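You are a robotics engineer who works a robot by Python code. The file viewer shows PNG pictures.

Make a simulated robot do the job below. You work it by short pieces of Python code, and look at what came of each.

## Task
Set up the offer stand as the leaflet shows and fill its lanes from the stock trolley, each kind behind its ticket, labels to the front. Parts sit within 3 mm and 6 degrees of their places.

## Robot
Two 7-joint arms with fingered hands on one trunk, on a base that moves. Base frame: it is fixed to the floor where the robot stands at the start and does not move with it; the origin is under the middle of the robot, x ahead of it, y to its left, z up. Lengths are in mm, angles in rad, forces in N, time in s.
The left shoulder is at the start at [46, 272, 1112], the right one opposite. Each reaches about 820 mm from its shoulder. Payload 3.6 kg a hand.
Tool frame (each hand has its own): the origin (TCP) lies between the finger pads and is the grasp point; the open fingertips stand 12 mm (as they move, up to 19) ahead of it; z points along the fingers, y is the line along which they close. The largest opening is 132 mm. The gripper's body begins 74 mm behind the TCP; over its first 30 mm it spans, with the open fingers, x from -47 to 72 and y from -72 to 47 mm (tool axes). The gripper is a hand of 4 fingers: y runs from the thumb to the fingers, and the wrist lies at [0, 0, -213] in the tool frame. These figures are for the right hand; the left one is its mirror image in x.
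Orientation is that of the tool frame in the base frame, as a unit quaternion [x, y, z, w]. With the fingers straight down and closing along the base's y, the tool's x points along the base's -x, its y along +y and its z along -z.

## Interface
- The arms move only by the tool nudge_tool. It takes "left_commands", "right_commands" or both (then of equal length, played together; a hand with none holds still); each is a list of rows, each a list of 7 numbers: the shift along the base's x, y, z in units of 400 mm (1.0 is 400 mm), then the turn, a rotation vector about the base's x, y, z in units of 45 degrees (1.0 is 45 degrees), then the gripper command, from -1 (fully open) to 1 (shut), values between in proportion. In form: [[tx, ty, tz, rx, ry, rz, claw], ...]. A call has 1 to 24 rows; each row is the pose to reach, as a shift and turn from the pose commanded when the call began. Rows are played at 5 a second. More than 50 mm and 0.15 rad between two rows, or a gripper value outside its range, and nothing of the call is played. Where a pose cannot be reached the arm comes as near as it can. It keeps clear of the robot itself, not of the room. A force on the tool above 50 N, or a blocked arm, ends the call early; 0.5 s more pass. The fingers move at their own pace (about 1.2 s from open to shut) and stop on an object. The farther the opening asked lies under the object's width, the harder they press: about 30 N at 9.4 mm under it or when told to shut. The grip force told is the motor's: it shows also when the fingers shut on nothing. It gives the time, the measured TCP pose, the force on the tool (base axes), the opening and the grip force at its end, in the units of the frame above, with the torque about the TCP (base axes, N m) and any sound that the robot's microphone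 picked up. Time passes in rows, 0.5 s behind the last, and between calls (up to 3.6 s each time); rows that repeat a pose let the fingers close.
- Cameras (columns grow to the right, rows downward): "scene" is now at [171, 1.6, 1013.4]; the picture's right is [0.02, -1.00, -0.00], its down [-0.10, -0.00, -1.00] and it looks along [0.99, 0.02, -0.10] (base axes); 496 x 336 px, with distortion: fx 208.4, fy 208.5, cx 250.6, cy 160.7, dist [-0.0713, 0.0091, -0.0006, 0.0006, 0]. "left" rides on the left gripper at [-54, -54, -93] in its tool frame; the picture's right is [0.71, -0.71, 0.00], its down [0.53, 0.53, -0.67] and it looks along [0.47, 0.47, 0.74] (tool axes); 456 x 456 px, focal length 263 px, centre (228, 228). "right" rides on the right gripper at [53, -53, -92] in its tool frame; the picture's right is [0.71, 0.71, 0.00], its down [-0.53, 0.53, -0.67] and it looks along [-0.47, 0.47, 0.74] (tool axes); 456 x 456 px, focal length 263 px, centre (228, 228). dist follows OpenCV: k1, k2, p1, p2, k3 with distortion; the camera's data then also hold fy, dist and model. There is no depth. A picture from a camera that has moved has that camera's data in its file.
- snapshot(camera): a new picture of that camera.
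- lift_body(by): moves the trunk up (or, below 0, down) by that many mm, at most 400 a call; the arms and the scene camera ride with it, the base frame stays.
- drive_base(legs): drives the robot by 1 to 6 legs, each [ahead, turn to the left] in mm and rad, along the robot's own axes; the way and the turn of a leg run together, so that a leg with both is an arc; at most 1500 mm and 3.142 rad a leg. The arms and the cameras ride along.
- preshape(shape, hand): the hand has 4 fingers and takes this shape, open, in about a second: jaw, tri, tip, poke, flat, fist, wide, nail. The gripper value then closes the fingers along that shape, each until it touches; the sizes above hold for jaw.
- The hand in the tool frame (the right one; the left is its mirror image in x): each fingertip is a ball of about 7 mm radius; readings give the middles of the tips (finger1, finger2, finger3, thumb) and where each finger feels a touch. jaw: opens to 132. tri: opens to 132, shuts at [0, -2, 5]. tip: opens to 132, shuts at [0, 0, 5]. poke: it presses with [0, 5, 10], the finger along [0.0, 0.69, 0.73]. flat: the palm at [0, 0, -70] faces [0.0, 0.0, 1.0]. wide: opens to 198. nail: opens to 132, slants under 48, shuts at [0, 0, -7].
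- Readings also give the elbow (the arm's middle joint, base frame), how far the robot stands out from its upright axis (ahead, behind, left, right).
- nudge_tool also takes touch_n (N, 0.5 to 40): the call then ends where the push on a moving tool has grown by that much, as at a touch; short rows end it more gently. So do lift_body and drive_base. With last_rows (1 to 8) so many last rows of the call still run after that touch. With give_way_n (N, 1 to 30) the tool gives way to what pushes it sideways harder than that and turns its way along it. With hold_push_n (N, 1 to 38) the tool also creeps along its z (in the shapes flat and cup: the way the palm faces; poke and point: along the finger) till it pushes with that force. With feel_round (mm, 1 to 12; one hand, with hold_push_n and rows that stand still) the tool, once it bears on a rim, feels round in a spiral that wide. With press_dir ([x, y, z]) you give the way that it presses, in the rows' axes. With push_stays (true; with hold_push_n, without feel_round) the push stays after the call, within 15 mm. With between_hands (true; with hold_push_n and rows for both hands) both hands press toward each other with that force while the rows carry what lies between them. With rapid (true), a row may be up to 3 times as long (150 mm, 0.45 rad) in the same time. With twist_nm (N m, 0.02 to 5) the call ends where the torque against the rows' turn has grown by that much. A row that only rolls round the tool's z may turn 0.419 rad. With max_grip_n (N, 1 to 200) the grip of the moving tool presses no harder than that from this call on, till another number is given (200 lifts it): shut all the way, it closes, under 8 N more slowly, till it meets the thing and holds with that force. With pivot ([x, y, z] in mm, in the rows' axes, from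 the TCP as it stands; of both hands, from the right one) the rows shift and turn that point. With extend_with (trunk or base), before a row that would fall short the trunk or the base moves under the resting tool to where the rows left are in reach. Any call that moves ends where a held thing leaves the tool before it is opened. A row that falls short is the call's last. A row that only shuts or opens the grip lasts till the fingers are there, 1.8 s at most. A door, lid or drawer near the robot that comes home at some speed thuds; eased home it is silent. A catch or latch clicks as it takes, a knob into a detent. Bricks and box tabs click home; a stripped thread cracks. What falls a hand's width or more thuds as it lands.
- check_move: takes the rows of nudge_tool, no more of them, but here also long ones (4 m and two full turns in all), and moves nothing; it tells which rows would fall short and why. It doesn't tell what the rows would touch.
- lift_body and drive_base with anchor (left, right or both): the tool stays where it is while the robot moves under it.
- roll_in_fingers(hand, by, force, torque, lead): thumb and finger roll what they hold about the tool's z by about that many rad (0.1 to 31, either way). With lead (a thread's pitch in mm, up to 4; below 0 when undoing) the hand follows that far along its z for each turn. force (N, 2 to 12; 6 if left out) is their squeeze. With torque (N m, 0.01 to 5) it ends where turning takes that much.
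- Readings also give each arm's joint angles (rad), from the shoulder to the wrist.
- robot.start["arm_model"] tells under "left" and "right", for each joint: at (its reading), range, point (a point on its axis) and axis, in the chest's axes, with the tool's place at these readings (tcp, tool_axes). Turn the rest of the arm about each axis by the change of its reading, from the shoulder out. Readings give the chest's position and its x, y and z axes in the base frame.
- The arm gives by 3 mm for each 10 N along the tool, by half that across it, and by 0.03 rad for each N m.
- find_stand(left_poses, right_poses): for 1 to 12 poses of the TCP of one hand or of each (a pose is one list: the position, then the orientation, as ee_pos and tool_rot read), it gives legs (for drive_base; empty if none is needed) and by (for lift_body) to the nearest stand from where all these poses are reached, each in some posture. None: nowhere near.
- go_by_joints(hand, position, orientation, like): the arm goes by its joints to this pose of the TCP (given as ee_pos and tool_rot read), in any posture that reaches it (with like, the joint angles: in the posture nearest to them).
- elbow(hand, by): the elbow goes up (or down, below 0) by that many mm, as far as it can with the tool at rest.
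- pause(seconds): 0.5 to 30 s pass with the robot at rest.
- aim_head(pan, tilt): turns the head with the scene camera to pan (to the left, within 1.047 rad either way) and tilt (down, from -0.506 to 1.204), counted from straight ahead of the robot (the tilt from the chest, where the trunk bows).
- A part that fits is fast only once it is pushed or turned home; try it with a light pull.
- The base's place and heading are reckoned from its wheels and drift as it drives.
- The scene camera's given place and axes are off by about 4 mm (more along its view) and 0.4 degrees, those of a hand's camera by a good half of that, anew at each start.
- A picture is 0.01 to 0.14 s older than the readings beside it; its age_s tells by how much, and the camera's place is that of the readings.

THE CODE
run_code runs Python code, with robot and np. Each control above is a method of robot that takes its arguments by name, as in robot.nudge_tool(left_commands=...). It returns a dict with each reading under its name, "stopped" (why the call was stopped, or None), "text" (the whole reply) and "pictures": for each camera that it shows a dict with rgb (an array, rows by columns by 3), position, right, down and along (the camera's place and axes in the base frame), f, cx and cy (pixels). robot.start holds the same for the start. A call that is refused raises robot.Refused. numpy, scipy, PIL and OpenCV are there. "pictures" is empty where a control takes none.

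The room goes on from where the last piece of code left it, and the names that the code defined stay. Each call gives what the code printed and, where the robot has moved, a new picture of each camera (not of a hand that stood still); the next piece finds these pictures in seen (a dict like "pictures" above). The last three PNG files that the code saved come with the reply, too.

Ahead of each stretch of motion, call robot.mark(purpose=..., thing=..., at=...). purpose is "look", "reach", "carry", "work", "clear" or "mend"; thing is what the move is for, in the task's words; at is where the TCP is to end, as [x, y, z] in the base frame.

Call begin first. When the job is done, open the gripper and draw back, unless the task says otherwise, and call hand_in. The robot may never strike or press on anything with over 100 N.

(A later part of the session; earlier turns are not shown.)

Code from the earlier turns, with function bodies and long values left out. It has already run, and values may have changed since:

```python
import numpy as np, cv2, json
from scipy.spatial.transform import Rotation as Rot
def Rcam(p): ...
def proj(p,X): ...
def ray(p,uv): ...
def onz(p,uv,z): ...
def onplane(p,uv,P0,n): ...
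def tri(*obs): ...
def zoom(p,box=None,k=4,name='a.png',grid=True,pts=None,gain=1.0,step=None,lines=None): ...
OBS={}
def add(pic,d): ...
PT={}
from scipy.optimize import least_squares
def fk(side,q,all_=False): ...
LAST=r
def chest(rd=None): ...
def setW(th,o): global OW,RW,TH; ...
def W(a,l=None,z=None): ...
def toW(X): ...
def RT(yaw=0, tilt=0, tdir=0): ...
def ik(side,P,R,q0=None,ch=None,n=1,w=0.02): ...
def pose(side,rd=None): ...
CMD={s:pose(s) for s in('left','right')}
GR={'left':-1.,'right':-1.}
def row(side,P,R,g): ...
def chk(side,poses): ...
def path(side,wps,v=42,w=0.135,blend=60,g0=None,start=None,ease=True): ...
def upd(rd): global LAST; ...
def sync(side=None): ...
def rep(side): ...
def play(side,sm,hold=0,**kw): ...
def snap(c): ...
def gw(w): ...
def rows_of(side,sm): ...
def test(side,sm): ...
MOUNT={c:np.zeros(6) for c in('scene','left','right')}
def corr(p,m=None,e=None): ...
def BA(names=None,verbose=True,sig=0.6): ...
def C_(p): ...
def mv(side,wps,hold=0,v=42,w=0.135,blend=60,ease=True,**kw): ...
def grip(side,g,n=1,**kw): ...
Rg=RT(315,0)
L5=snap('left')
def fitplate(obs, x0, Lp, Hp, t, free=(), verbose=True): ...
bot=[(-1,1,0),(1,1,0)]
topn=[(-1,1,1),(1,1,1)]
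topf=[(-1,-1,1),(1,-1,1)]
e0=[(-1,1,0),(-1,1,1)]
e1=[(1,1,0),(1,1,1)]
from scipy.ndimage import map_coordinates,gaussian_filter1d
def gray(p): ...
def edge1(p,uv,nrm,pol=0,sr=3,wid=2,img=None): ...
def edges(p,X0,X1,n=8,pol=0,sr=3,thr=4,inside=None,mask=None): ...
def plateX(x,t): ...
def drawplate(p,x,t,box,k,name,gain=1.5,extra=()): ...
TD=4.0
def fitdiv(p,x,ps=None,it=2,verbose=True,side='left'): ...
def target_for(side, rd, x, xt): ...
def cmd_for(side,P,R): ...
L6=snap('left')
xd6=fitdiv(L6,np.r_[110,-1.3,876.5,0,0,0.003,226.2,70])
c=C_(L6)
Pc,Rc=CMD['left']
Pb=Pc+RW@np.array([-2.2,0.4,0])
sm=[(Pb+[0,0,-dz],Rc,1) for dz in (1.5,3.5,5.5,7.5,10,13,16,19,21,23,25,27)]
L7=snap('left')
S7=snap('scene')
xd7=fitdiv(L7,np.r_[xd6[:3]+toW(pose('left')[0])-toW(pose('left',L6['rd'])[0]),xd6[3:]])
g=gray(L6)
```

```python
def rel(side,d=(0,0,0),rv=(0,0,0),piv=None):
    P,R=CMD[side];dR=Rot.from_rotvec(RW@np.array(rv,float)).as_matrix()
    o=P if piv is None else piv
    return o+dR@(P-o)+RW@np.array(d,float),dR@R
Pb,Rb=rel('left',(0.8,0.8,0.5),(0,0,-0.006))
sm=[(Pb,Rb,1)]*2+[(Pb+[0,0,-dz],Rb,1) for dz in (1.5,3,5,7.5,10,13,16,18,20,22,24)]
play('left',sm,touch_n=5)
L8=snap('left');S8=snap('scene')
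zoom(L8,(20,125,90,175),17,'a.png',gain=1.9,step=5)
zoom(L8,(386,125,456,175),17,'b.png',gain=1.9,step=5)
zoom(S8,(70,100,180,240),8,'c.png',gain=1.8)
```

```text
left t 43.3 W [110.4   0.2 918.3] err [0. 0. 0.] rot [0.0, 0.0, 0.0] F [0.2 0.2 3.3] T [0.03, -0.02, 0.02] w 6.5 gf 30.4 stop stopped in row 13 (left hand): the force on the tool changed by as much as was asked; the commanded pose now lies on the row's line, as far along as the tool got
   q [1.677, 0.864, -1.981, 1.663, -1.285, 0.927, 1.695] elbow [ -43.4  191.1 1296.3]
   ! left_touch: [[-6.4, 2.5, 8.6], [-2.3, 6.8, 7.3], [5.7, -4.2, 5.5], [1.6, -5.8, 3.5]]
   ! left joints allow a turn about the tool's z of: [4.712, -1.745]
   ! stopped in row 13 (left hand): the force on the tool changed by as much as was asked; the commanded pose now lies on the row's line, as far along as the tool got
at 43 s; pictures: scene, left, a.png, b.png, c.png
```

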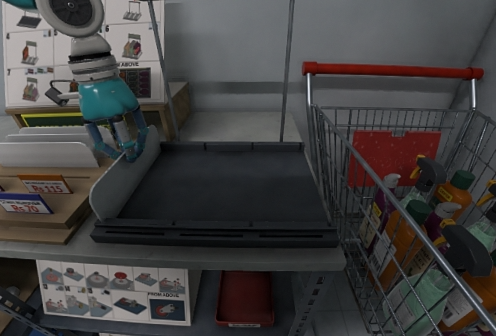

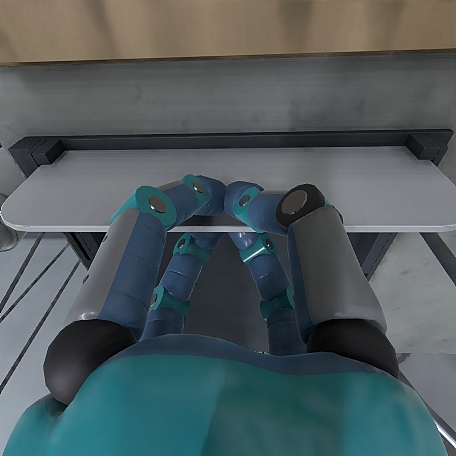

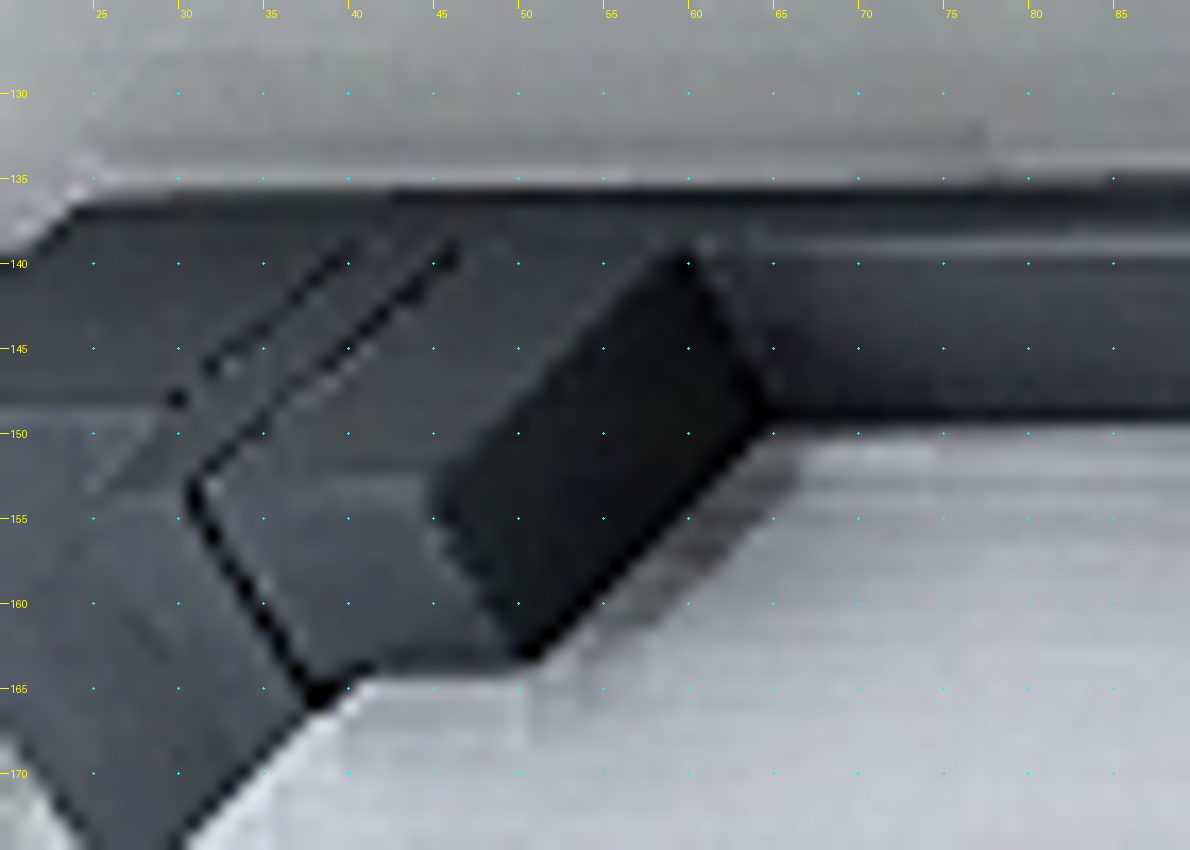

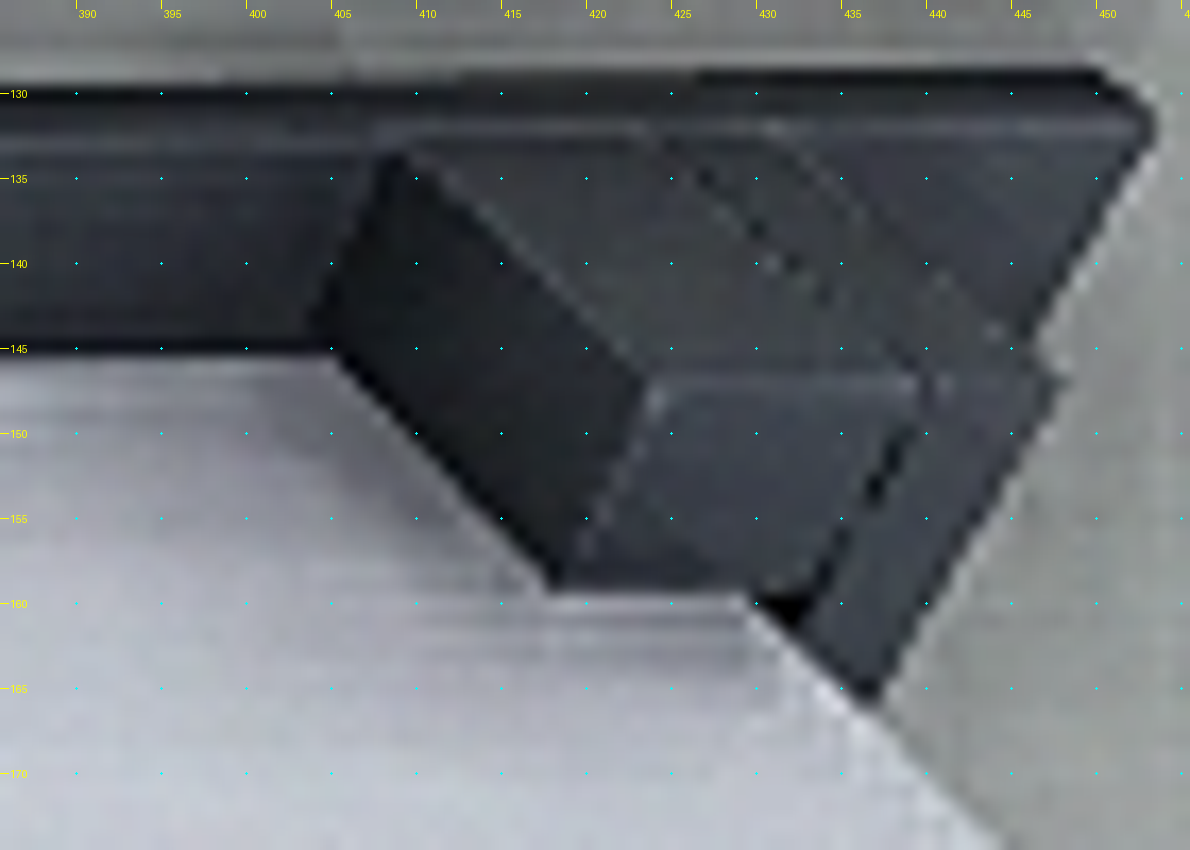

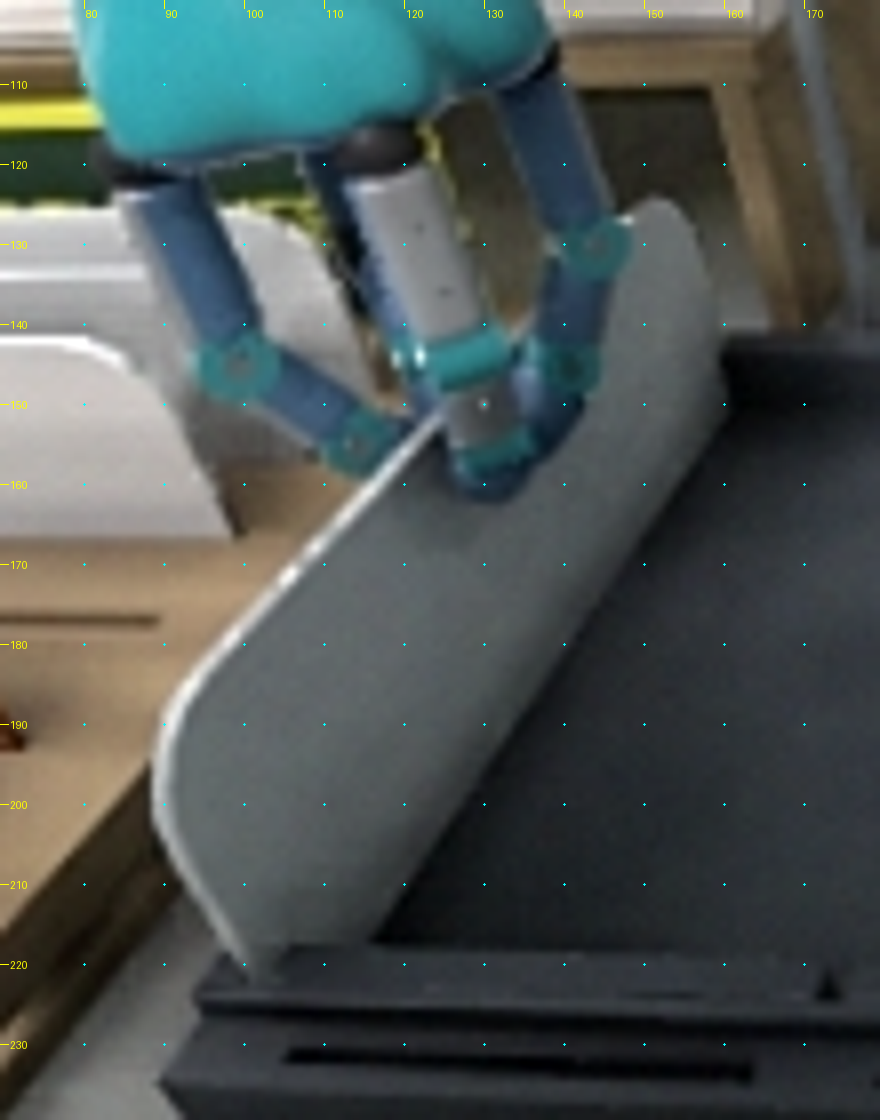

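```python
Pb,Rb=CMD['left']
play('left',[(Pb+[0,0,-dz],Rb,1) for dz in (1,2,3,4,5,6)],touch_n=10)
print([l for l in LAST['text'].split('\n') if 'sound' in l or 'click' in l or 'heard' in l])
z0=pose('left')[0][2]
Pb,Rb=CMD['left']
play('left',[(Pb+[0,0,dz],Rb,1) for dz in (1.5,3,4,4,4)])
print(LAST.get('left_mean force'),pose('left')[0][2]-z0)
```

```text
left t 45.3 W [111.2  -1.2 918.5] err [0. 0. 0.] rot [0.0, 0.0, 0.0] F [-2.1  0.7  3.1] T [0.04, -0.03, -0.03] w 6.5 gf 30.3 stop stopped in row 6 (left hand): the force on the tool changed by as much as was asked; the commanded pose now lies on the row's line, as far along as the tool got
   q [1.676, 0.862, -1.979, 1.658, -1.281, 0.932, 1.689] elbow [ -42.   187.4 1296. ]
   ! left_touch: [[-5.8, 3.3, 9.5], [-3.4, 6.6, 6.9], [6.9, -3.7, 6.2], [2.0, -4.8, 3.4]]
   ! left joints allow a turn about the tool's z of: [4.712, -1.745]
   ! stopped in row 6 (left hand): the force on the tool changed by as much as was asked; the commanded pose now lies on the row's line, as far along as the tool got
[]
left t 46.4 W [109.1  -1.  921.1] err [-2.   0.2 -1.4] rot [0.0, 0.0, 0.0] F [ 0.2  0.3 -0.3] T [-0.05, -0.02, -0.01] w 6.5 gf 30.1 stop None
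   q [1.681, 0.869, -1.977, 1.665, -1.279, 0.935, 1.691] elbow [ -42.6  189.9 1295.5]
   ! left_touch: [[-5.9, 3.5, 9.1], [-3.4, 7.1, 7.4], [5.7, -2.7, 6.1], [1.5, -4.8, 3.8]]
   ! left joints allow a turn about the tool's z of: [4.712, -1.745]
[-0.1, -0.03, -1.0] 2.6000000000000227
at 46 s; pictures: scene, left
```

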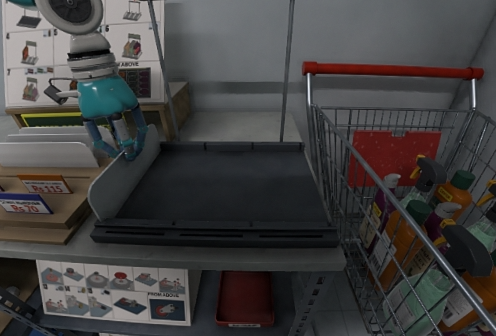

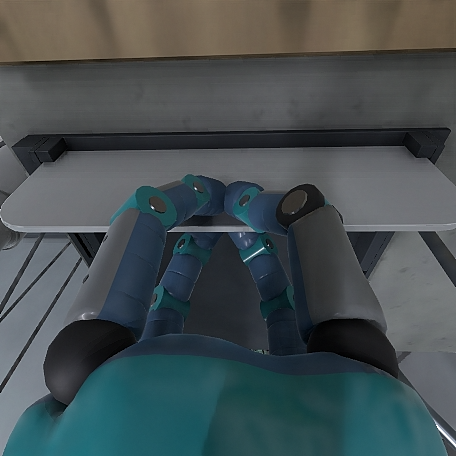

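```python
Pb,Rb=CMD['left']
play('left',[(Pb+[0,0,-dz],Rb,1) for dz in (2,4,5.5,7,8)],touch_n=4)
robot.mark(purpose="clear",thing="divider",at=(CMD['left'][0]+[0,0,45]).tolist())
Pb,Rb=CMD['left']
play('left',[(Pb,Rb,gw(23))]*2+[(Pb+[0,0,8],Rb,gw(23)),(Pb+[0,0,25],Rb,gw(23))])
def reach_div(a,l=199.6,ztop=929):
    robot.mark(purpose="reach",thing="divider",at=W(a,l,ztop-6).tolist())
    Pb,Rb=CMD['left'];b=toW(Pb)
    mv('left',[(W(b[0],b[1]+15,985),Rb,None),(W(a-2,l-10,985),RT(308,0),None),(W(a-1,l,ztop+17),Rg,None)],v=40,w=0.14,blend=35,hold=1)
reach_div(128.3)
L9=snap('left');S9=snap('scene')
c=C_(L9)
zoom(L9,(0,100,456,300),3,'a.png',gain=1.3,lines=[[tuple(q) for q in proj(c,[W(128.3+s,110,929),W(128.3+s,290,929)])] for s in(-2,2)])
zoom(S9,(70,100,250,240),7,'c.png',gain=1.8)
```

```text
left t 47.6 W [110.3  -1.5 918.2] err [0. 0. 0.] rot [0.0, 0.0, 0.0] F [ 0.   0.4 -0.6] T [-0.0, -0.04, 0.04] w 6.5 gf 30.3 stop stopped in row 4 (left hand): the force on the tool changed by as much as was asked; the commanded pose now lies on the row's line, as far along as the tool got
   q [1.676, 0.866, -1.979, 1.665, -1.285, 0.93, 1.695] elbow [ -40.7  189.7 1295.9]
   ! left_touch: [[-5.3, 2.6, 8.6], [-3.0, 7.5, 7.0], [5.7, -3.5, 6.5], [1.8, -4.9, 4.0]]
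   ! left joints allow a turn about the tool's z of: [4.712, -1.745]
   ! stopped in row 4 (left hand): the force on the tool changed by as much as was asked; the commanded pose now lies on the row's line, as far along as the tool got
left t 49.7 W [110.1  -0.  941.3] err [-0.3  1.5 -1.9] rot [0.002, 0.003, -0.002] F [ 0.8  0.2 -0.5] T [-0.02, -0.02, 0.0] w 22.7 gf 0.0 stop None
   q [1.716, 0.895, -1.962, 1.688, -1.258, 0.97, 1.686] elbow [ -46.7  192.8 1309.4]
   ! left joints allow a turn about the tool's z of: [4.712, -1.745]
left t 53.1 W [127.  200.6 947.3] err [-0.3  1.   1.3] rot [-0.005, 0.005, 0.003] F [-0.1  0.4  0.3] T [-0.03, 0.02, 0.01] w 22.7 gf 0.2 stop None
   q [1.728, 1.19, -2.18, 1.518, -1.119, 0.944, 2.742] elbow [-103.4  266.6 1319.8]
   ! left joints allow a turn about the tool's z of: [5.76, -0.349]
at 53 s; pictures: scene, left, a.png, c.png
```

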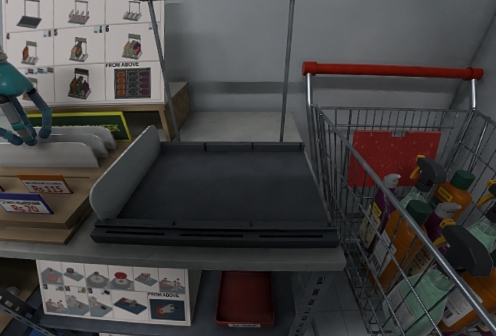

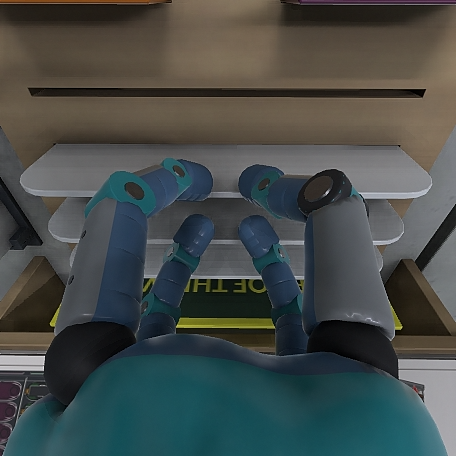

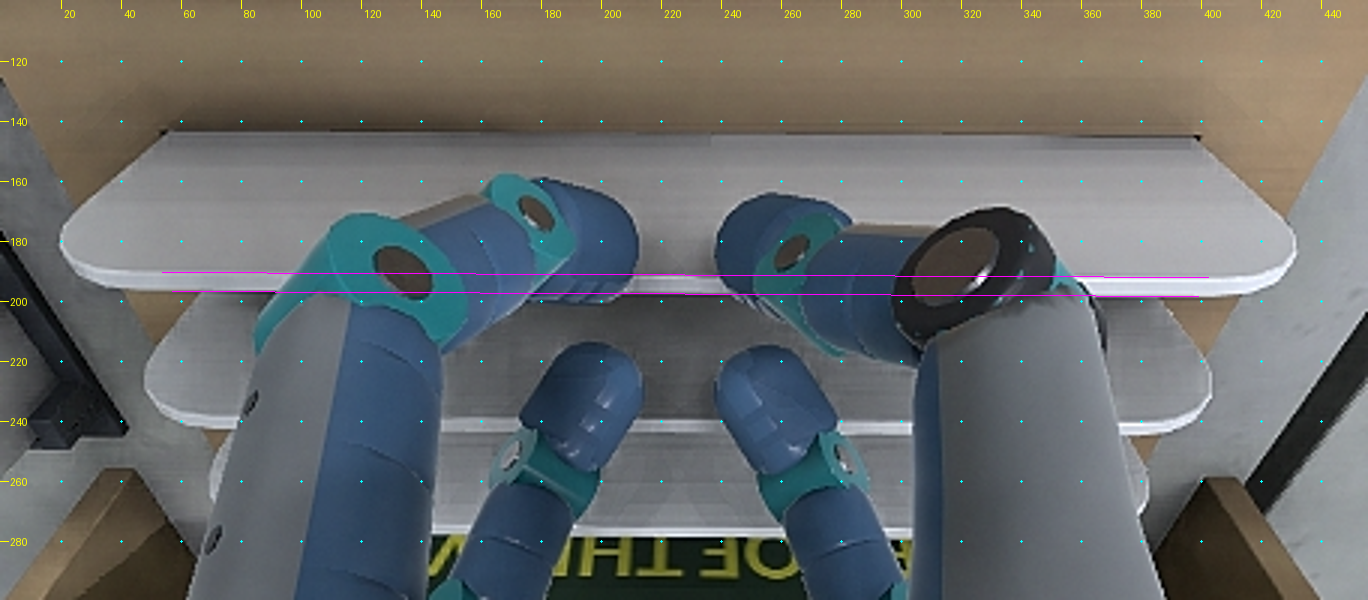

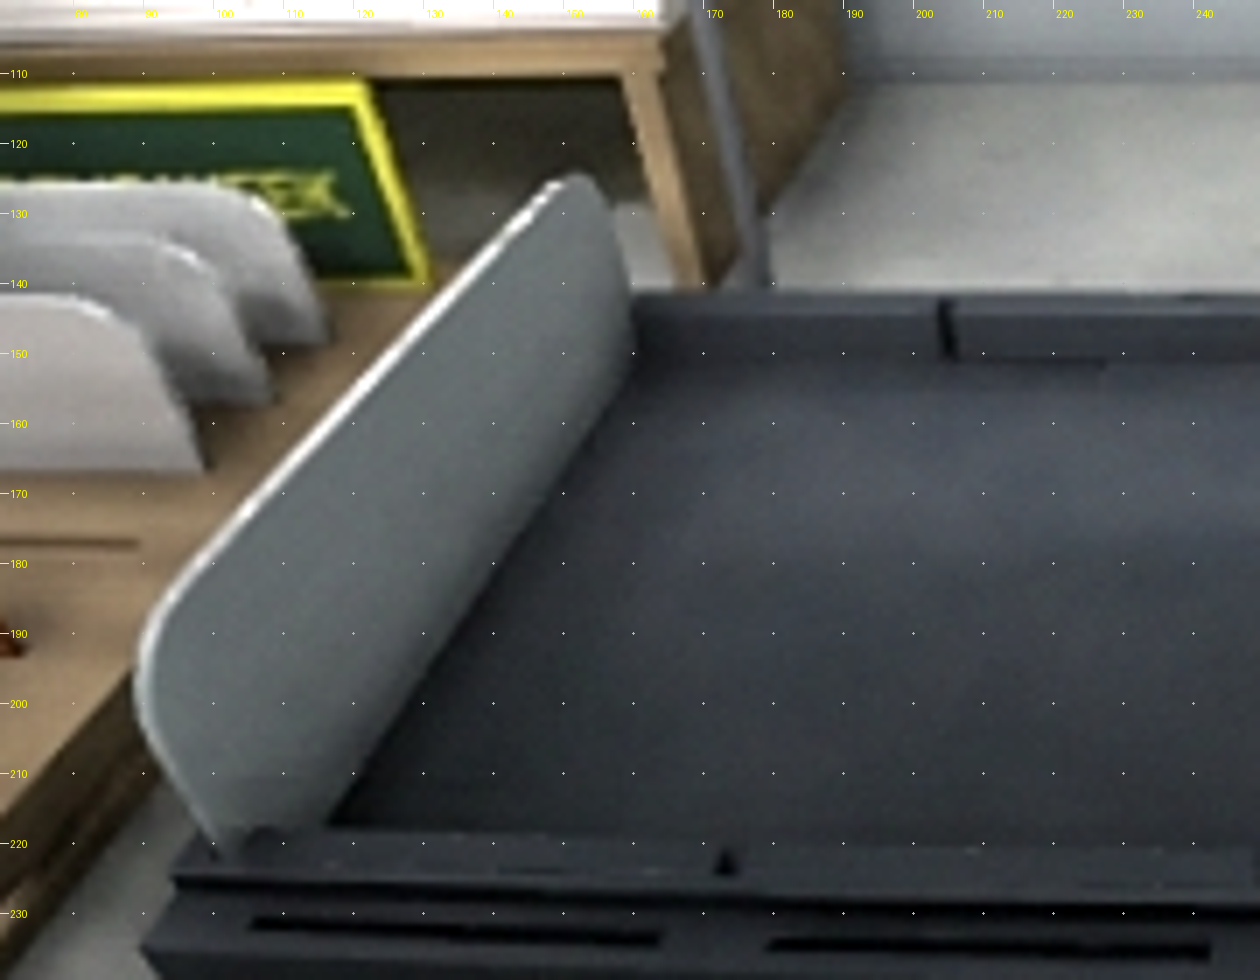

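```python
LD,HD=227.7,70.4
def fitdiv(p,x,it=2,verbose=True,side='left',c=None):
    Pt,Rt=pose(side,p['rd']);c0=C_(p);c=c or c0;Pt=Pt+c['position']-c0['position']
    for i in range(it):
        X=plateX(x,TD);ctr=X((0,1,.5));ob=[];sr=5 if i==0 else 2
        fm=lambda a:100<a[0]<355 and a[1]>180
        for ln,a,b,n,pol,s_,th in [(bot,(-.9,1,0),(.9,1,0),12,1,sr,8),(e0,(-1,1,.08),(-1,1,.62),8,1,sr+1,4),(e1,(1,1,.08),(1,1,.62),8,1,sr+1,4),(topf,(-.8,-1,1),(.8,-1,1),22,1,min(sr,3),8),(topn,(-.8,1,1),(.8,1,1),22,-1,min(sr,2.5),2)]:
            ob+=[(c,'l',ln,q,.5) for q in edges(p,X(a),X(b),n,pol,s_,th,ctr,fm)]
        x=fitplate(ob,x[:6],(LD,.1),(HD,.3),TD,free=[lambda o,R,x:((Pt+Rt@[0,0,4]-o)@R[:,1])/1.0],verbose=verbose and i==it-1)
    return x
xd6=fitdiv(L6,xd6);xd7=fitdiv(L7,xd7)
REFD=(L6['rd'],xd6)
def pick_plate(a,l,z,R,side='left',off=-1.0):
    Pn,Rn=cmd_for(side,W(a+off,l,z),R)
    P0_,_=CMD[side];n=int(np.ceil((P0_[2]-Pn[2])/5))
    sm=[(np.r_[Pn[:2],zz],Rn,GR[side]) for zz in np.linspace(P0_[2],Pn[2],n+1)[1:]]
    ok=play(side,sm,touch_n=3)
    if not ok: return False
    Pn=CMD[side][0]+RW@np.array([-off,0,0])
    return play(side,[(Pn,Rn,gw(12))]+[(Pn,Rn,1)]*2)
def carry_div(ls,R0=None,zh=878.5,extra=None):
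    Pb,Rb=CMD['left'];b=toW(Pb)
    Pn,Rn=target_for('left',*REFD,[110,ls,zh,0,0,0.002]);t=toW(Pn)
    robot.mark(purpose="carry",thing="divider",at=(Pn-[0,0,zh-853.5]).tolist())
    sm=[(Pb+[0,0,dz],Rb,1) for dz in (4,12,24)]
    sm+=path('left',[(W(b[0]-5,b[1]-5,1018),Rb,1),(W(95,max(ls,-60)+50,1022),RT(245,0),1),(W(t[0],t[1],1005),Rn,1),(Pn,Rn,1)],v=38,w=0.13,blend=[30,50,30],start=sm[-1][:2])
    return sm
ok=pick_plate(128.3,199.6,923,Rg)
if ok:
    sm=carry_div(-109.6);test('left',sm);play('left',sm,hold=1)
    L10=snap('left');S10=snap('scene')
    zoom(L10,(25,125,95,170),17,'a.png',gain=1.9,step=5)
    zoom(L10,(370,122,440,167),17,'b.png',gain=1.9,step=5)
```

```text
plate [111.9  -2.1 876.4] [-0.0025, -0.0019, 0.0059] [227.7  70.4] sd [0.549, 0.134, 0.261, 0.004, 0.004, 0.004, 0.1, 0.283] 
res [-0.2  0.1  0.3 -0.4 -0.2  0.2  0.2 -0.4  0.   0.2  0.  -0.1  0.2 -0.1  0.2 -0.1  0.  -0.1 -0.2  0.   0.2  0.2  0.   0.  -0.1 -0.1 -0.1 -0.2 -0.3 -0.   0.2
  0.4  0.5  0.2  0.3  0.2 -0.   0.   0.   0.2 -0.2 -0.1 -0.3 -0.3 -0.4 -0.   0.1  0.3]
plate [109.6  -1.6 873. ] [-0.0008, 0.0045, 0.0061] [227.7  70.4] sd [0.55, 0.134, 0.261, 0.004, 0.005, 0.004, 0.1, 0.283] 
res [ 0.1 -0.4  0.1  0.1 -0.2  0.1 -0.2 -0.   0.3 -0.3  0.3  0.  -0.2 -0.1  0.1  0.   0.3  0.1 -0.1  0.1 -0.1  0.   0.   0.1  0.1 -0.1 -0.2 -0.5 -0.3 -0.3 -0.2
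  0.5  0.3  0.3  0.6  0.3  0.5  0.7  0.2 -0.7 -0.5 -0.3 -0.3 -0.1  0.   0.  -0.8]
left t 54.5 W [128.9 198.3 922.5] err [ 1.3 -0.2  0.8] rot [-0.0, 0.002, 0.003] F [ 0.5  0.5 -0.1] T [-0.0, 0.03, -0.01] w 22.7 gf 0.1 stop None
   q [1.679, 1.155, -2.187, 1.506, -1.145, 0.887, 2.763] elbow [ -96.7  264.1 1310. ]
   ! left joints allow a turn about the tool's z of: [5.76, -0.349]
left t 56.3 W [129.4 198.5 922.9] err [ 0.8 -0.1  1.2] rot [-0.004, 0.001, 0.0] F [ 0.4 -2.3 -0.2] T [-0.05, -0.05, -0.06] w 13.0 gf 29.8 stop None
   q [1.677, 1.157, -2.183, 1.503, -1.141, 0.887, 2.752] elbow [ -95.8  264.3 1309.7]
   ! left_touch: [[-7.2, 3.2, 7.9], [-3.4, 6.1, 5.6], [6.3, -2.9, 5.9], [2.7, -4.5, 1.8]]
   ! left joints allow a turn about the tool's z of: [5.76, -0.349]
20 rows: every row is in reach
left t 60.9 W [ 113.6 -109.   942.9] err [2.7 0.1 0.7] rot [-0.0, 0.001, -0.0] F [-0.2 -0.3 -0.5] T [0.0, -0.03, 0.01] w 13.0 gf 30.0 stop None
   q [1.735, 0.623, -1.89, 1.55, -1.227, 1.009, 1.848] elbow [ -15.5  114.8 1297.7]
   ! left_touch: [[-7.1, 3.9, 8.0], [-3.6, 5.9, 5.7], [5.0, -3.2, 4.8], [1.2, -5.5, 2.3]]
   ! left joints allow a turn about the tool's z of: [4.887, -1.745]
at 61 s; pictures: scene, left, a.png, b.png
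```

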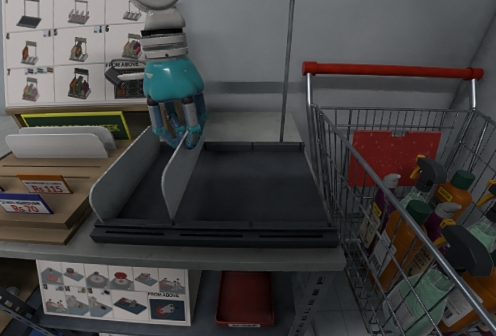

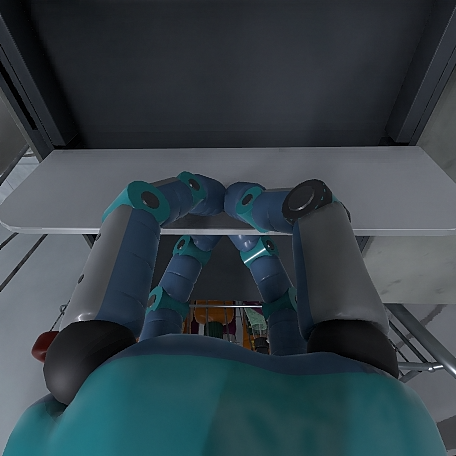

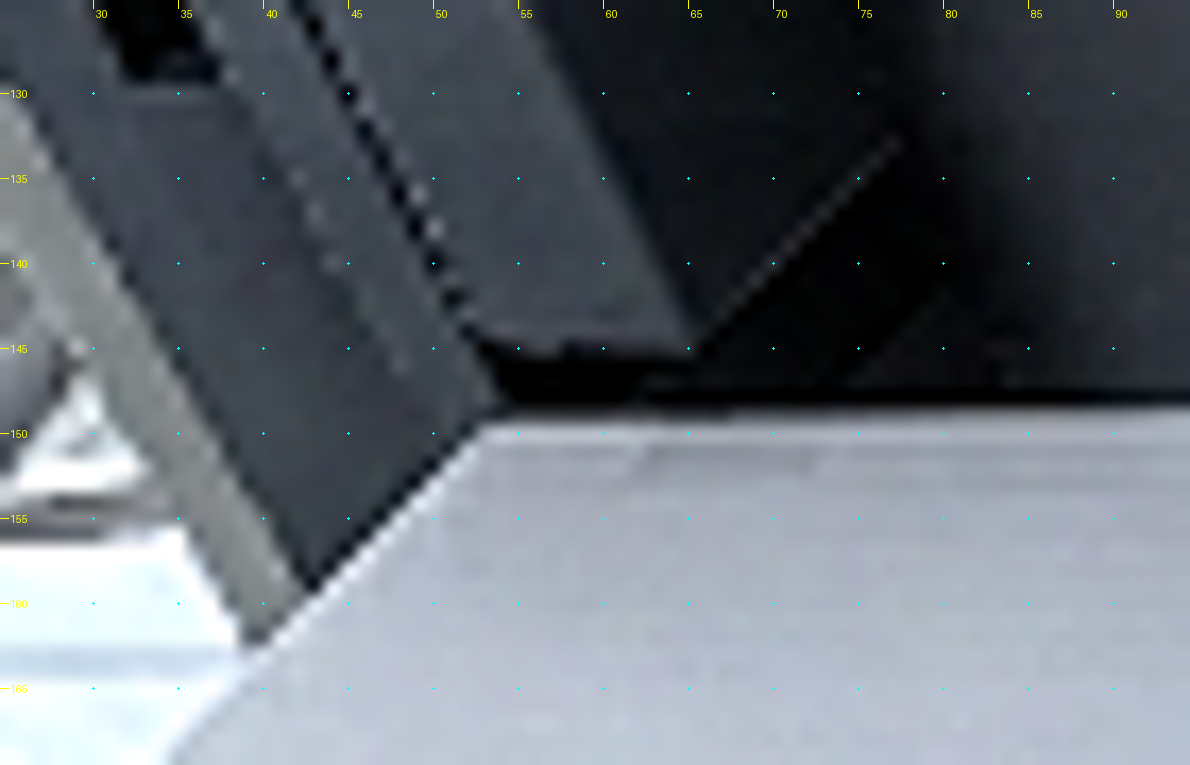

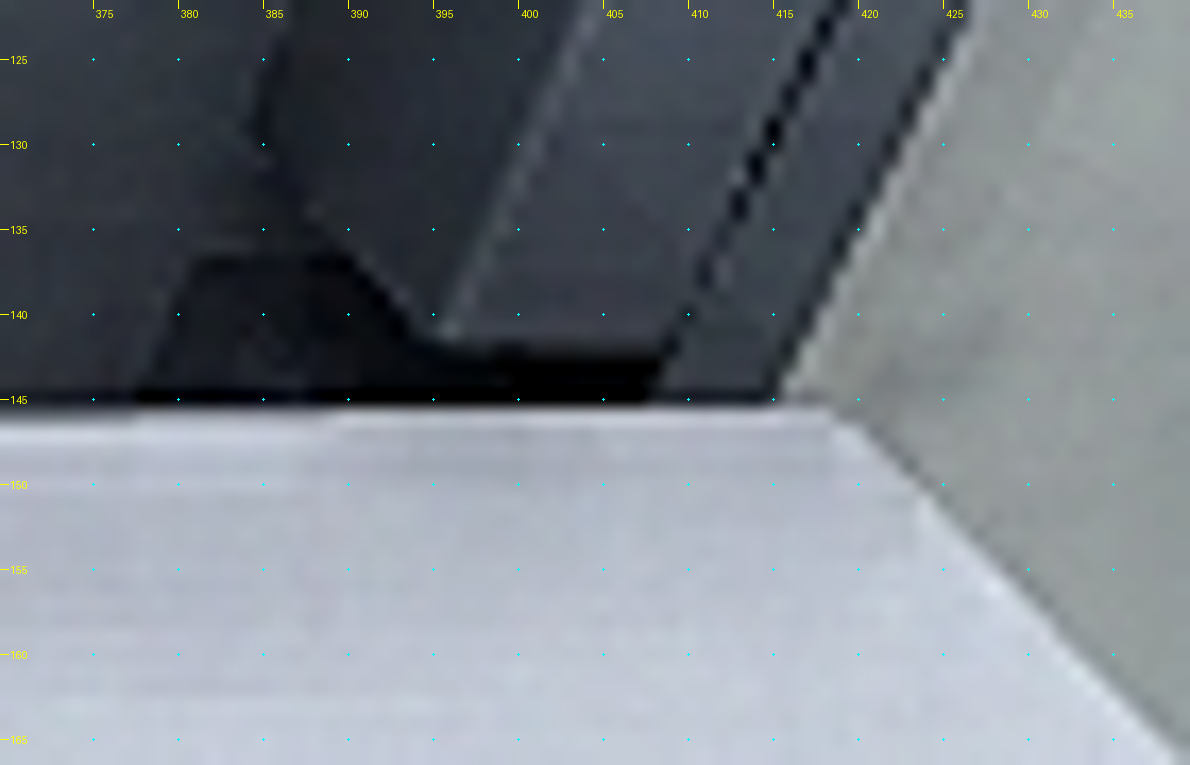

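```python
SYAW=0.0023
def regcam(p,X,uv,sp=3.0,sr=2.0,sig=0.3):
    X=np.array(X);uv=np.array(uv,float)
    f=lambda e:np.r_[((proj(corr(p,None,e),X)-uv)/sig).ravel(),e[:3]/sp,e[3:]/sr]
    s=least_squares(f,np.zeros(6));print('reg',s.x,'res',s.fun[:-6]*sig);return corr(p,None,s.x)
def slotpts(ls): return [W(a,ls+2.5+SYAW*(a-110),871.5) for a in(-6.2,2.2,217.8,226.2)]
def relfit(p,ls,uv,x0):
    c=regcam(p,slotpts(ls),uv)
    x0=np.array(x0,float);x0[:3]+=(c['position']-C_(p)['position'])@RW
    x=fitdiv(p,x0,c=c,it=3,verbose=False)
    print('plate',x[:3],x[3:6].round(4).tolist(),' off: a %.1f  lateral front %.2f rear %.2f  height front %.1f rear %.1f'%(x[0]-110,x[1]-ls-(x[5]-SYAW)*110,x[1]-ls+(x[5]-SYAW)*110,x[2]-871.5+x[4]*110,x[2]-871.5-x[4]*110))
    return x
relfit(L6,-1.65,[(50.3,144.4),(63,144.4),(397.7,141.5),(411.7,141.5)],xd6)
relfit(L7,-1.65,[(51.3,147.3),(64.3,147.3),(403.3,144.7),(417.8,144.7)],xd7)
def predict(p,ref=None):
    rd,x=ref or REFD;P0_,R0=pose('left',rd);P1_,R1=pose('left',p['rd']);dR=R1@R0.T
    return np.r_[toW(P1_+dR@(W(x[:3])-P0_)),Rot.from_matrix(RW.T@dR@RW@Rot.from_rotvec(x[3:6]).as_matrix()).as_rotvec(),x[6:]]
x10=relfit(L10,-109.8,[(52.5,145),(65.3,145.1),(395.2,141.9),(409,141.9)],predict(L10))
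drawplate(L10,fitdiv(L10,predict(L10),it=3),TD,(0,110,456,260),3,'a.png')
```

```text
reg [ 0.1 -0.1  0.3  0.  -0.1  0.3] res [ 0.1  0.  -0.1 -0.1  0.1  0.1 -0.1 -0. ]
plate [112.1  -2.2 876.4] [-0.0025, -0.0021, 0.0051]  off: a 2.1  lateral front -0.90 rear -0.29  height front 4.6 rear 5.1
reg [ 0.2  0.2  0.1 -0.   0.1 -0.5] res [ 0.2  0.1 -0.2 -0.   0.3  0.  -0.3 -0.1]
plate [109.8  -1.8 873. ] [-0.0009, 0.0048, 0.0065]  off: a -0.2  lateral front -0.59 rear 0.33  height front 2.0 rear 1.0
reg [ 0.3 -1.5  0.9  0.1  0.2 -0.1] res [ 0.3  0.1 -0.3 -0.1  0.1  0.1 -0.1 -0.1]
plate [ 114.2 -107.9  879.3] [-0.0015, 0.0192, -0.0042]  off: a 4.2  lateral front 2.66 rear 1.24  height front 9.9 rear 5.7
plate [ 115.9 -108.3  881.1] [0.005, 0.0416, -0.0172] [227.7  70.2] sd [0.628, 0.152, 0.314, 0.005, 0.005, 0.004, 0.1, 0.291] 
res [-0.1 -0.3  0.2  0.4 -0.3  0.   0.4  0.2  0.   0.5  0.4 -0.1 -0.1  0.2  0.4 -1.4 -0.9 -0.4  0.   0.6  1.2 -0.7 -0.4 -0.   0.5 -1.  -0.6 -0.2  0.1  0.4 -1.4
  0.1  0.8  1.5  0.1 -0.6 -0.6]
at 61 s; pictures: a.png
```

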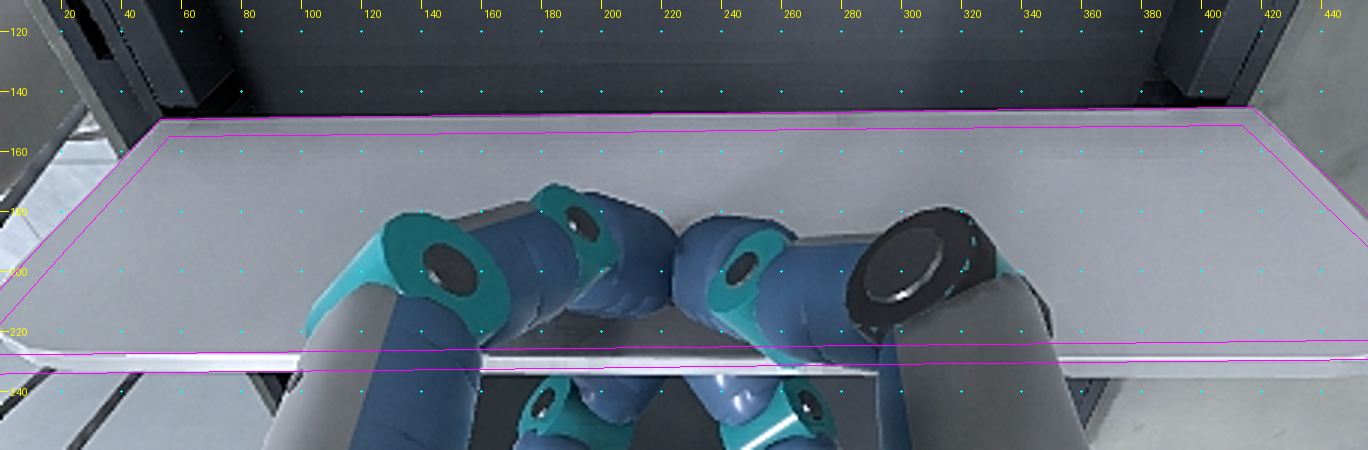

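```python
def topband(p,cols=(25,40,55,70,85,215,228,365,380,395,410,425),r0=214,r1=246):
    g=gray(p);out=[]
    for cx_ in cols:
        pr=g[r0-6:r1+7,cx_-4:cx_+5].mean(1);s=np.arange(0,len(pr)-1,.1);f=np.interp(s,np.arange(len(pr)),pr)
        d=gaussian_filter1d(f,6,order=1)*10;best=None
        for i in range(50,len(s)-130):
            j=i+55+np.argmin(d[i+55:i+80]);sc=min(d[i],25)*min(-d[j],25)*(d[i]>0)+1e-2*d[i]
            if best is None or sc>best[0]: best=(sc,i,j)
        sc,i,j=best;i=i-8+np.argmax(d[i-8:i+9])
        if sc>25: out.append((cx_,r0-6+s[i],r0-6+s[j]))
    out=np.array(out)
    for _ in range(3):
        k=np.polyfit(out[:,0],out[:,2],1);e=np.abs(np.polyval(k,out[:,0])-out[:,2])
        if e.max()>.7: out=np.delete(out,np.argmax(e),0)
    return out
def fitdiv(p,x,it=3,verbose=True,side='left',c=None):
    Pt,Rt=pose(side,p['rd']);c0=C_(p);c=c or c0;Pt=Pt+c['position']-c0['position']
    tb=topband(p)
    for i in range(it):
        X=plateX(x,TD);ctr=X((0,1,.5));sr=5 if i==0 else 2
        ob=[(c,'l',topn,(u,a),.8) for u,a,b in tb]+[(c,'l',topf,(u,b),.5) for u,a,b in tb]
        q=dict(p);q['position']=p['position']+c['position']-c0['position']
        for ln,a,b,n,pol,s_,th in [(bot,(-.9,1,0),(.9,1,0),12,1,sr,8),(e0,(-1,1,.08),(-1,1,.62),10,0,sr,5),(e1,(1,1,.08),(1,1,.62),10,0,sr,5)]:
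            ob+=[(c,'l',ln,q_,.5) for q_ in edges(q,X(a),X(b),n,pol,s_,th,ctr)]
        x=fitplate(ob,x[:6],(LD,.1),(HD,.3),TD,free=[lambda o,R,x:((Pt+Rt@[0,0,4]-o)@R[:,1])/1.0],verbose=verbose and i==it-1)
    return x
print(topband(L10))
xx=fitdiv(L10,predict(L10));drawplate(L10,xx,TD,(0,110,456,260),3,'a.png')
relfit(L7,-1.65,[(51.3,147.3),(64.3,147.3),(403.3,144.7),(417.8,144.7)],xd7)
x10=relfit(L10,-109.8,[(52.5,145),(65.3,145.1),(395.2,141.9),(409,141.9)],xx)
drawplate(S10,xx,TD,(140,100,230,240),9,'b.png',gain=1.8)
```

```text
[[ 25.  226.6 233.2]
 [ 40.  227.3 233.5]
 [ 55.  227.4 233.4]
 [ 70.  227.5 233.5]
 [ 85.  227.7 233.5]
 [215.  228.5 234.4]
 [228.  228.6 234.4]
 [365.  228.3 235.4]
 [380.  228.3 235.5]
 [395.  228.4 235.5]
 [410.  228.3 235.4]
 [425.  228.4 235.5]]
plate [ 113.2 -108.   881.9] [0.0213, -0.002, 0.0047] [227.7  70.4] sd [0.542, 0.127, 0.248, 0.004, 0.004, 0.004, 0.1, 0.281] 
res [-0.7 -0.   0.   0.   0.2  0.5  0.6 -0.5 -0.5 -0.5 -0.6 -0.6 -0.2  0.2 -0.1 -0.1 -0.2  0.1 -0.   0.5  0.5  0.3  0.   0.   0.  -0.3  0.2  0.4 -0.2 -0.2  0.2
  0.3 -0.2  0.1  0.1 -0.4  0.3  0.4  0.4 -0.4 -0.1 -0.1 -0.1 -0.1 -0.1  0.   0.1  0.1  0.   0.  -0.1 -0.1  0.  -0.  -0.   0. ]
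reg [ 0.2  0.2  0.1 -0.   0.1 -0.5] res [ 0.2  0.1 -0.2 -0.   0.3  0.  -0.3 -0.1]
plate [109.7  -1.8 873. ] [-0.0, 0.0032, 0.0069]  off: a -0.3  lateral front -0.62 rear 0.39  height front 1.9 rear 1.2
reg [ 0.3 -1.5  0.9  0.1  0.2 -0.1] res [ 0.3  0.1 -0.3 -0.1  0.1  0.1 -0.1 -0.1]
plate [ 113.4 -107.5  880.3] [0.0213, -0.0022, 0.005]  off: a 3.4  lateral front 1.98 rear 2.56  height front 8.5 rear 9.0
at 61 s; pictures: a.png, b.png
```

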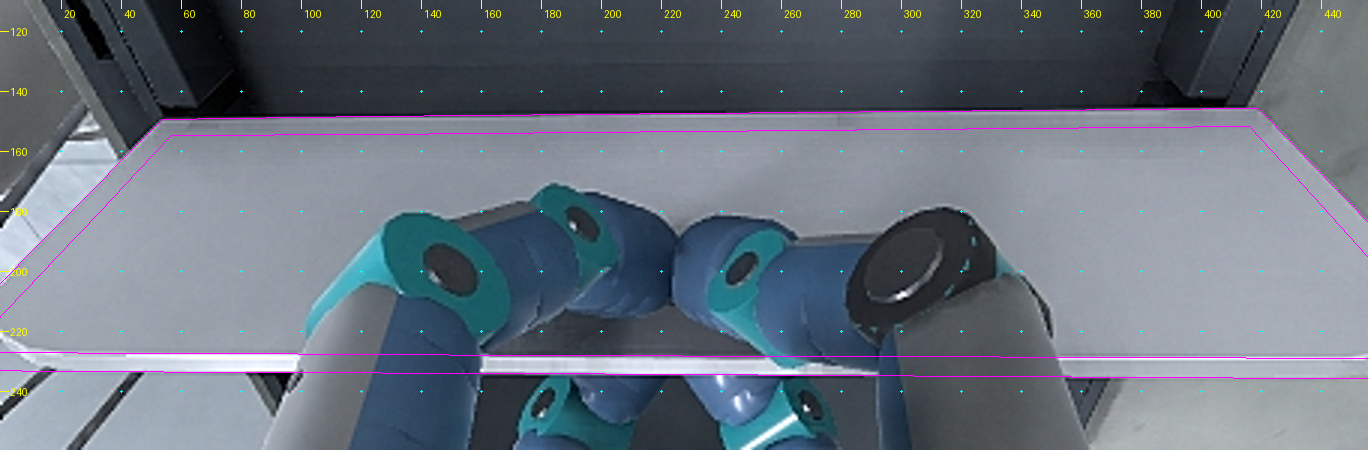

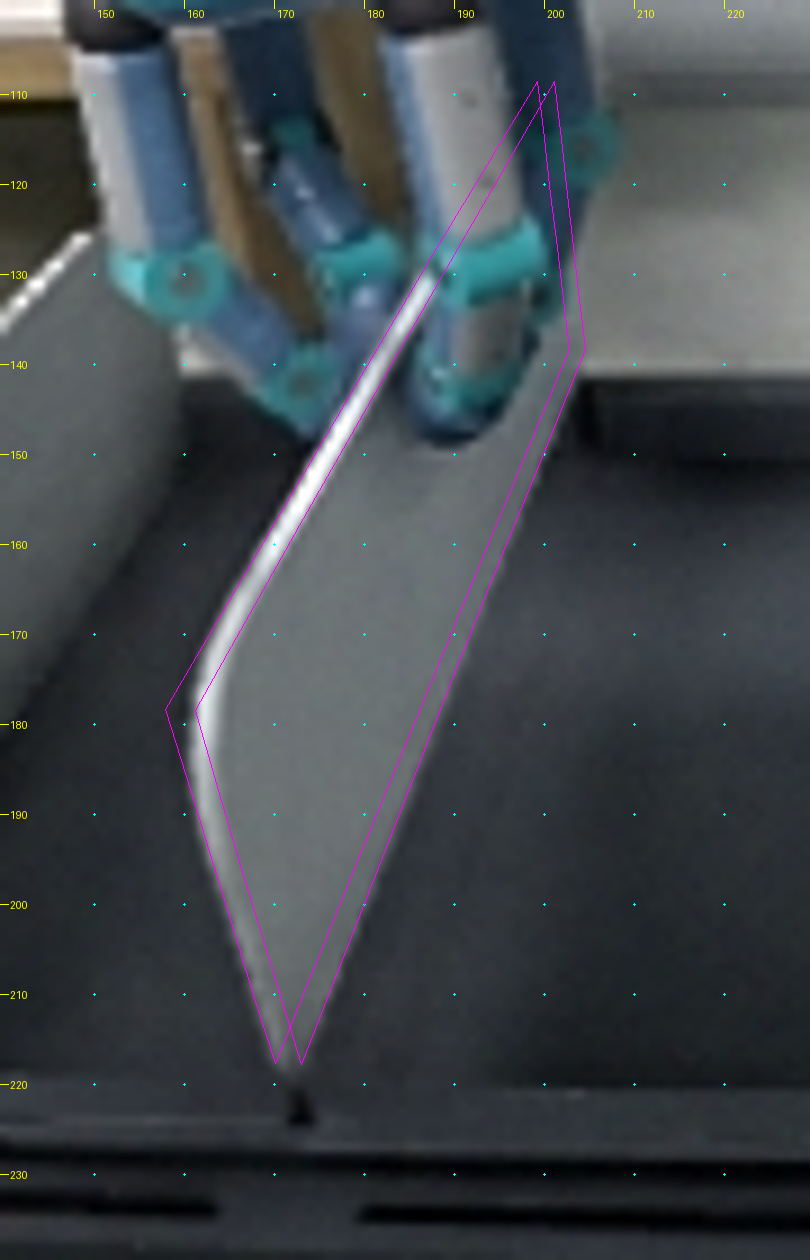

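```python
def fix_to(side,x,xt):
    # move commanded pose by the rigid change that takes x to xt
    Pc,Rc=CMD[side];Pm,Rm=pose(side)
    R0=RW@Rot.from_rotvec(x[3:6]).as_matrix();R1=RW@Rot.from_rotvec(xt[3:6]).as_matrix();dR=R1@R0.T
    d=(W(xt[:3])+dR@(Pm-W(x[:3])))-Pm
    return Pc+d,dR@Rc
def slotuv(p,ls,c=None):
    c=c or C_(p);uv=proj(c,slotpts(ls));return uv
def showends(p,n1='a.png',n2='b.png'):
    zoom(p,(30,128,90,166),20,n1,gain=2.2,step=5);zoom(p,(380,125,440,163),20,n2,gain=2.2,step=5)
Pn,Rn=fix_to('left',x10,[110,-109.5,874.5,0,0,SYAW])
mv('left',[(Pn,Rn,None)],v=4,w=0.02,hold=1)
L11=snap('left');showends(L11);print(slotuv(L11,-109.8))
```

```text
left t 62.2 W [ 108.2 -110.4  936.5] err [ 0.5 -0.7  0.1] rot [0.005, 0.004, 0.002] F [ 0.  -0.3 -0.8] T [0.0, 0.01, -0.03] w 12.6 gf 30.2 stop None
   q [1.724, 0.63, -1.89, 1.569, -1.236, 0.983, 1.857] elbow [ -16.7  118.1 1295.1]
   ! left_touch: [[-6.8, 3.2, 8.9], [-2.6, 6.7, 6.2], [5.6, -2.9, 5.4], [1.6, -6.1, 3.3]]
   ! left joints allow a turn about the tool's z of: [4.887, -1.745]
[[ 54.4 145.7]
 [ 66.9 145.6]
 [409.5 142.9]
 [423.7 142.8]]
at 62 s; pictures: scene, left, a.png, b.png
```

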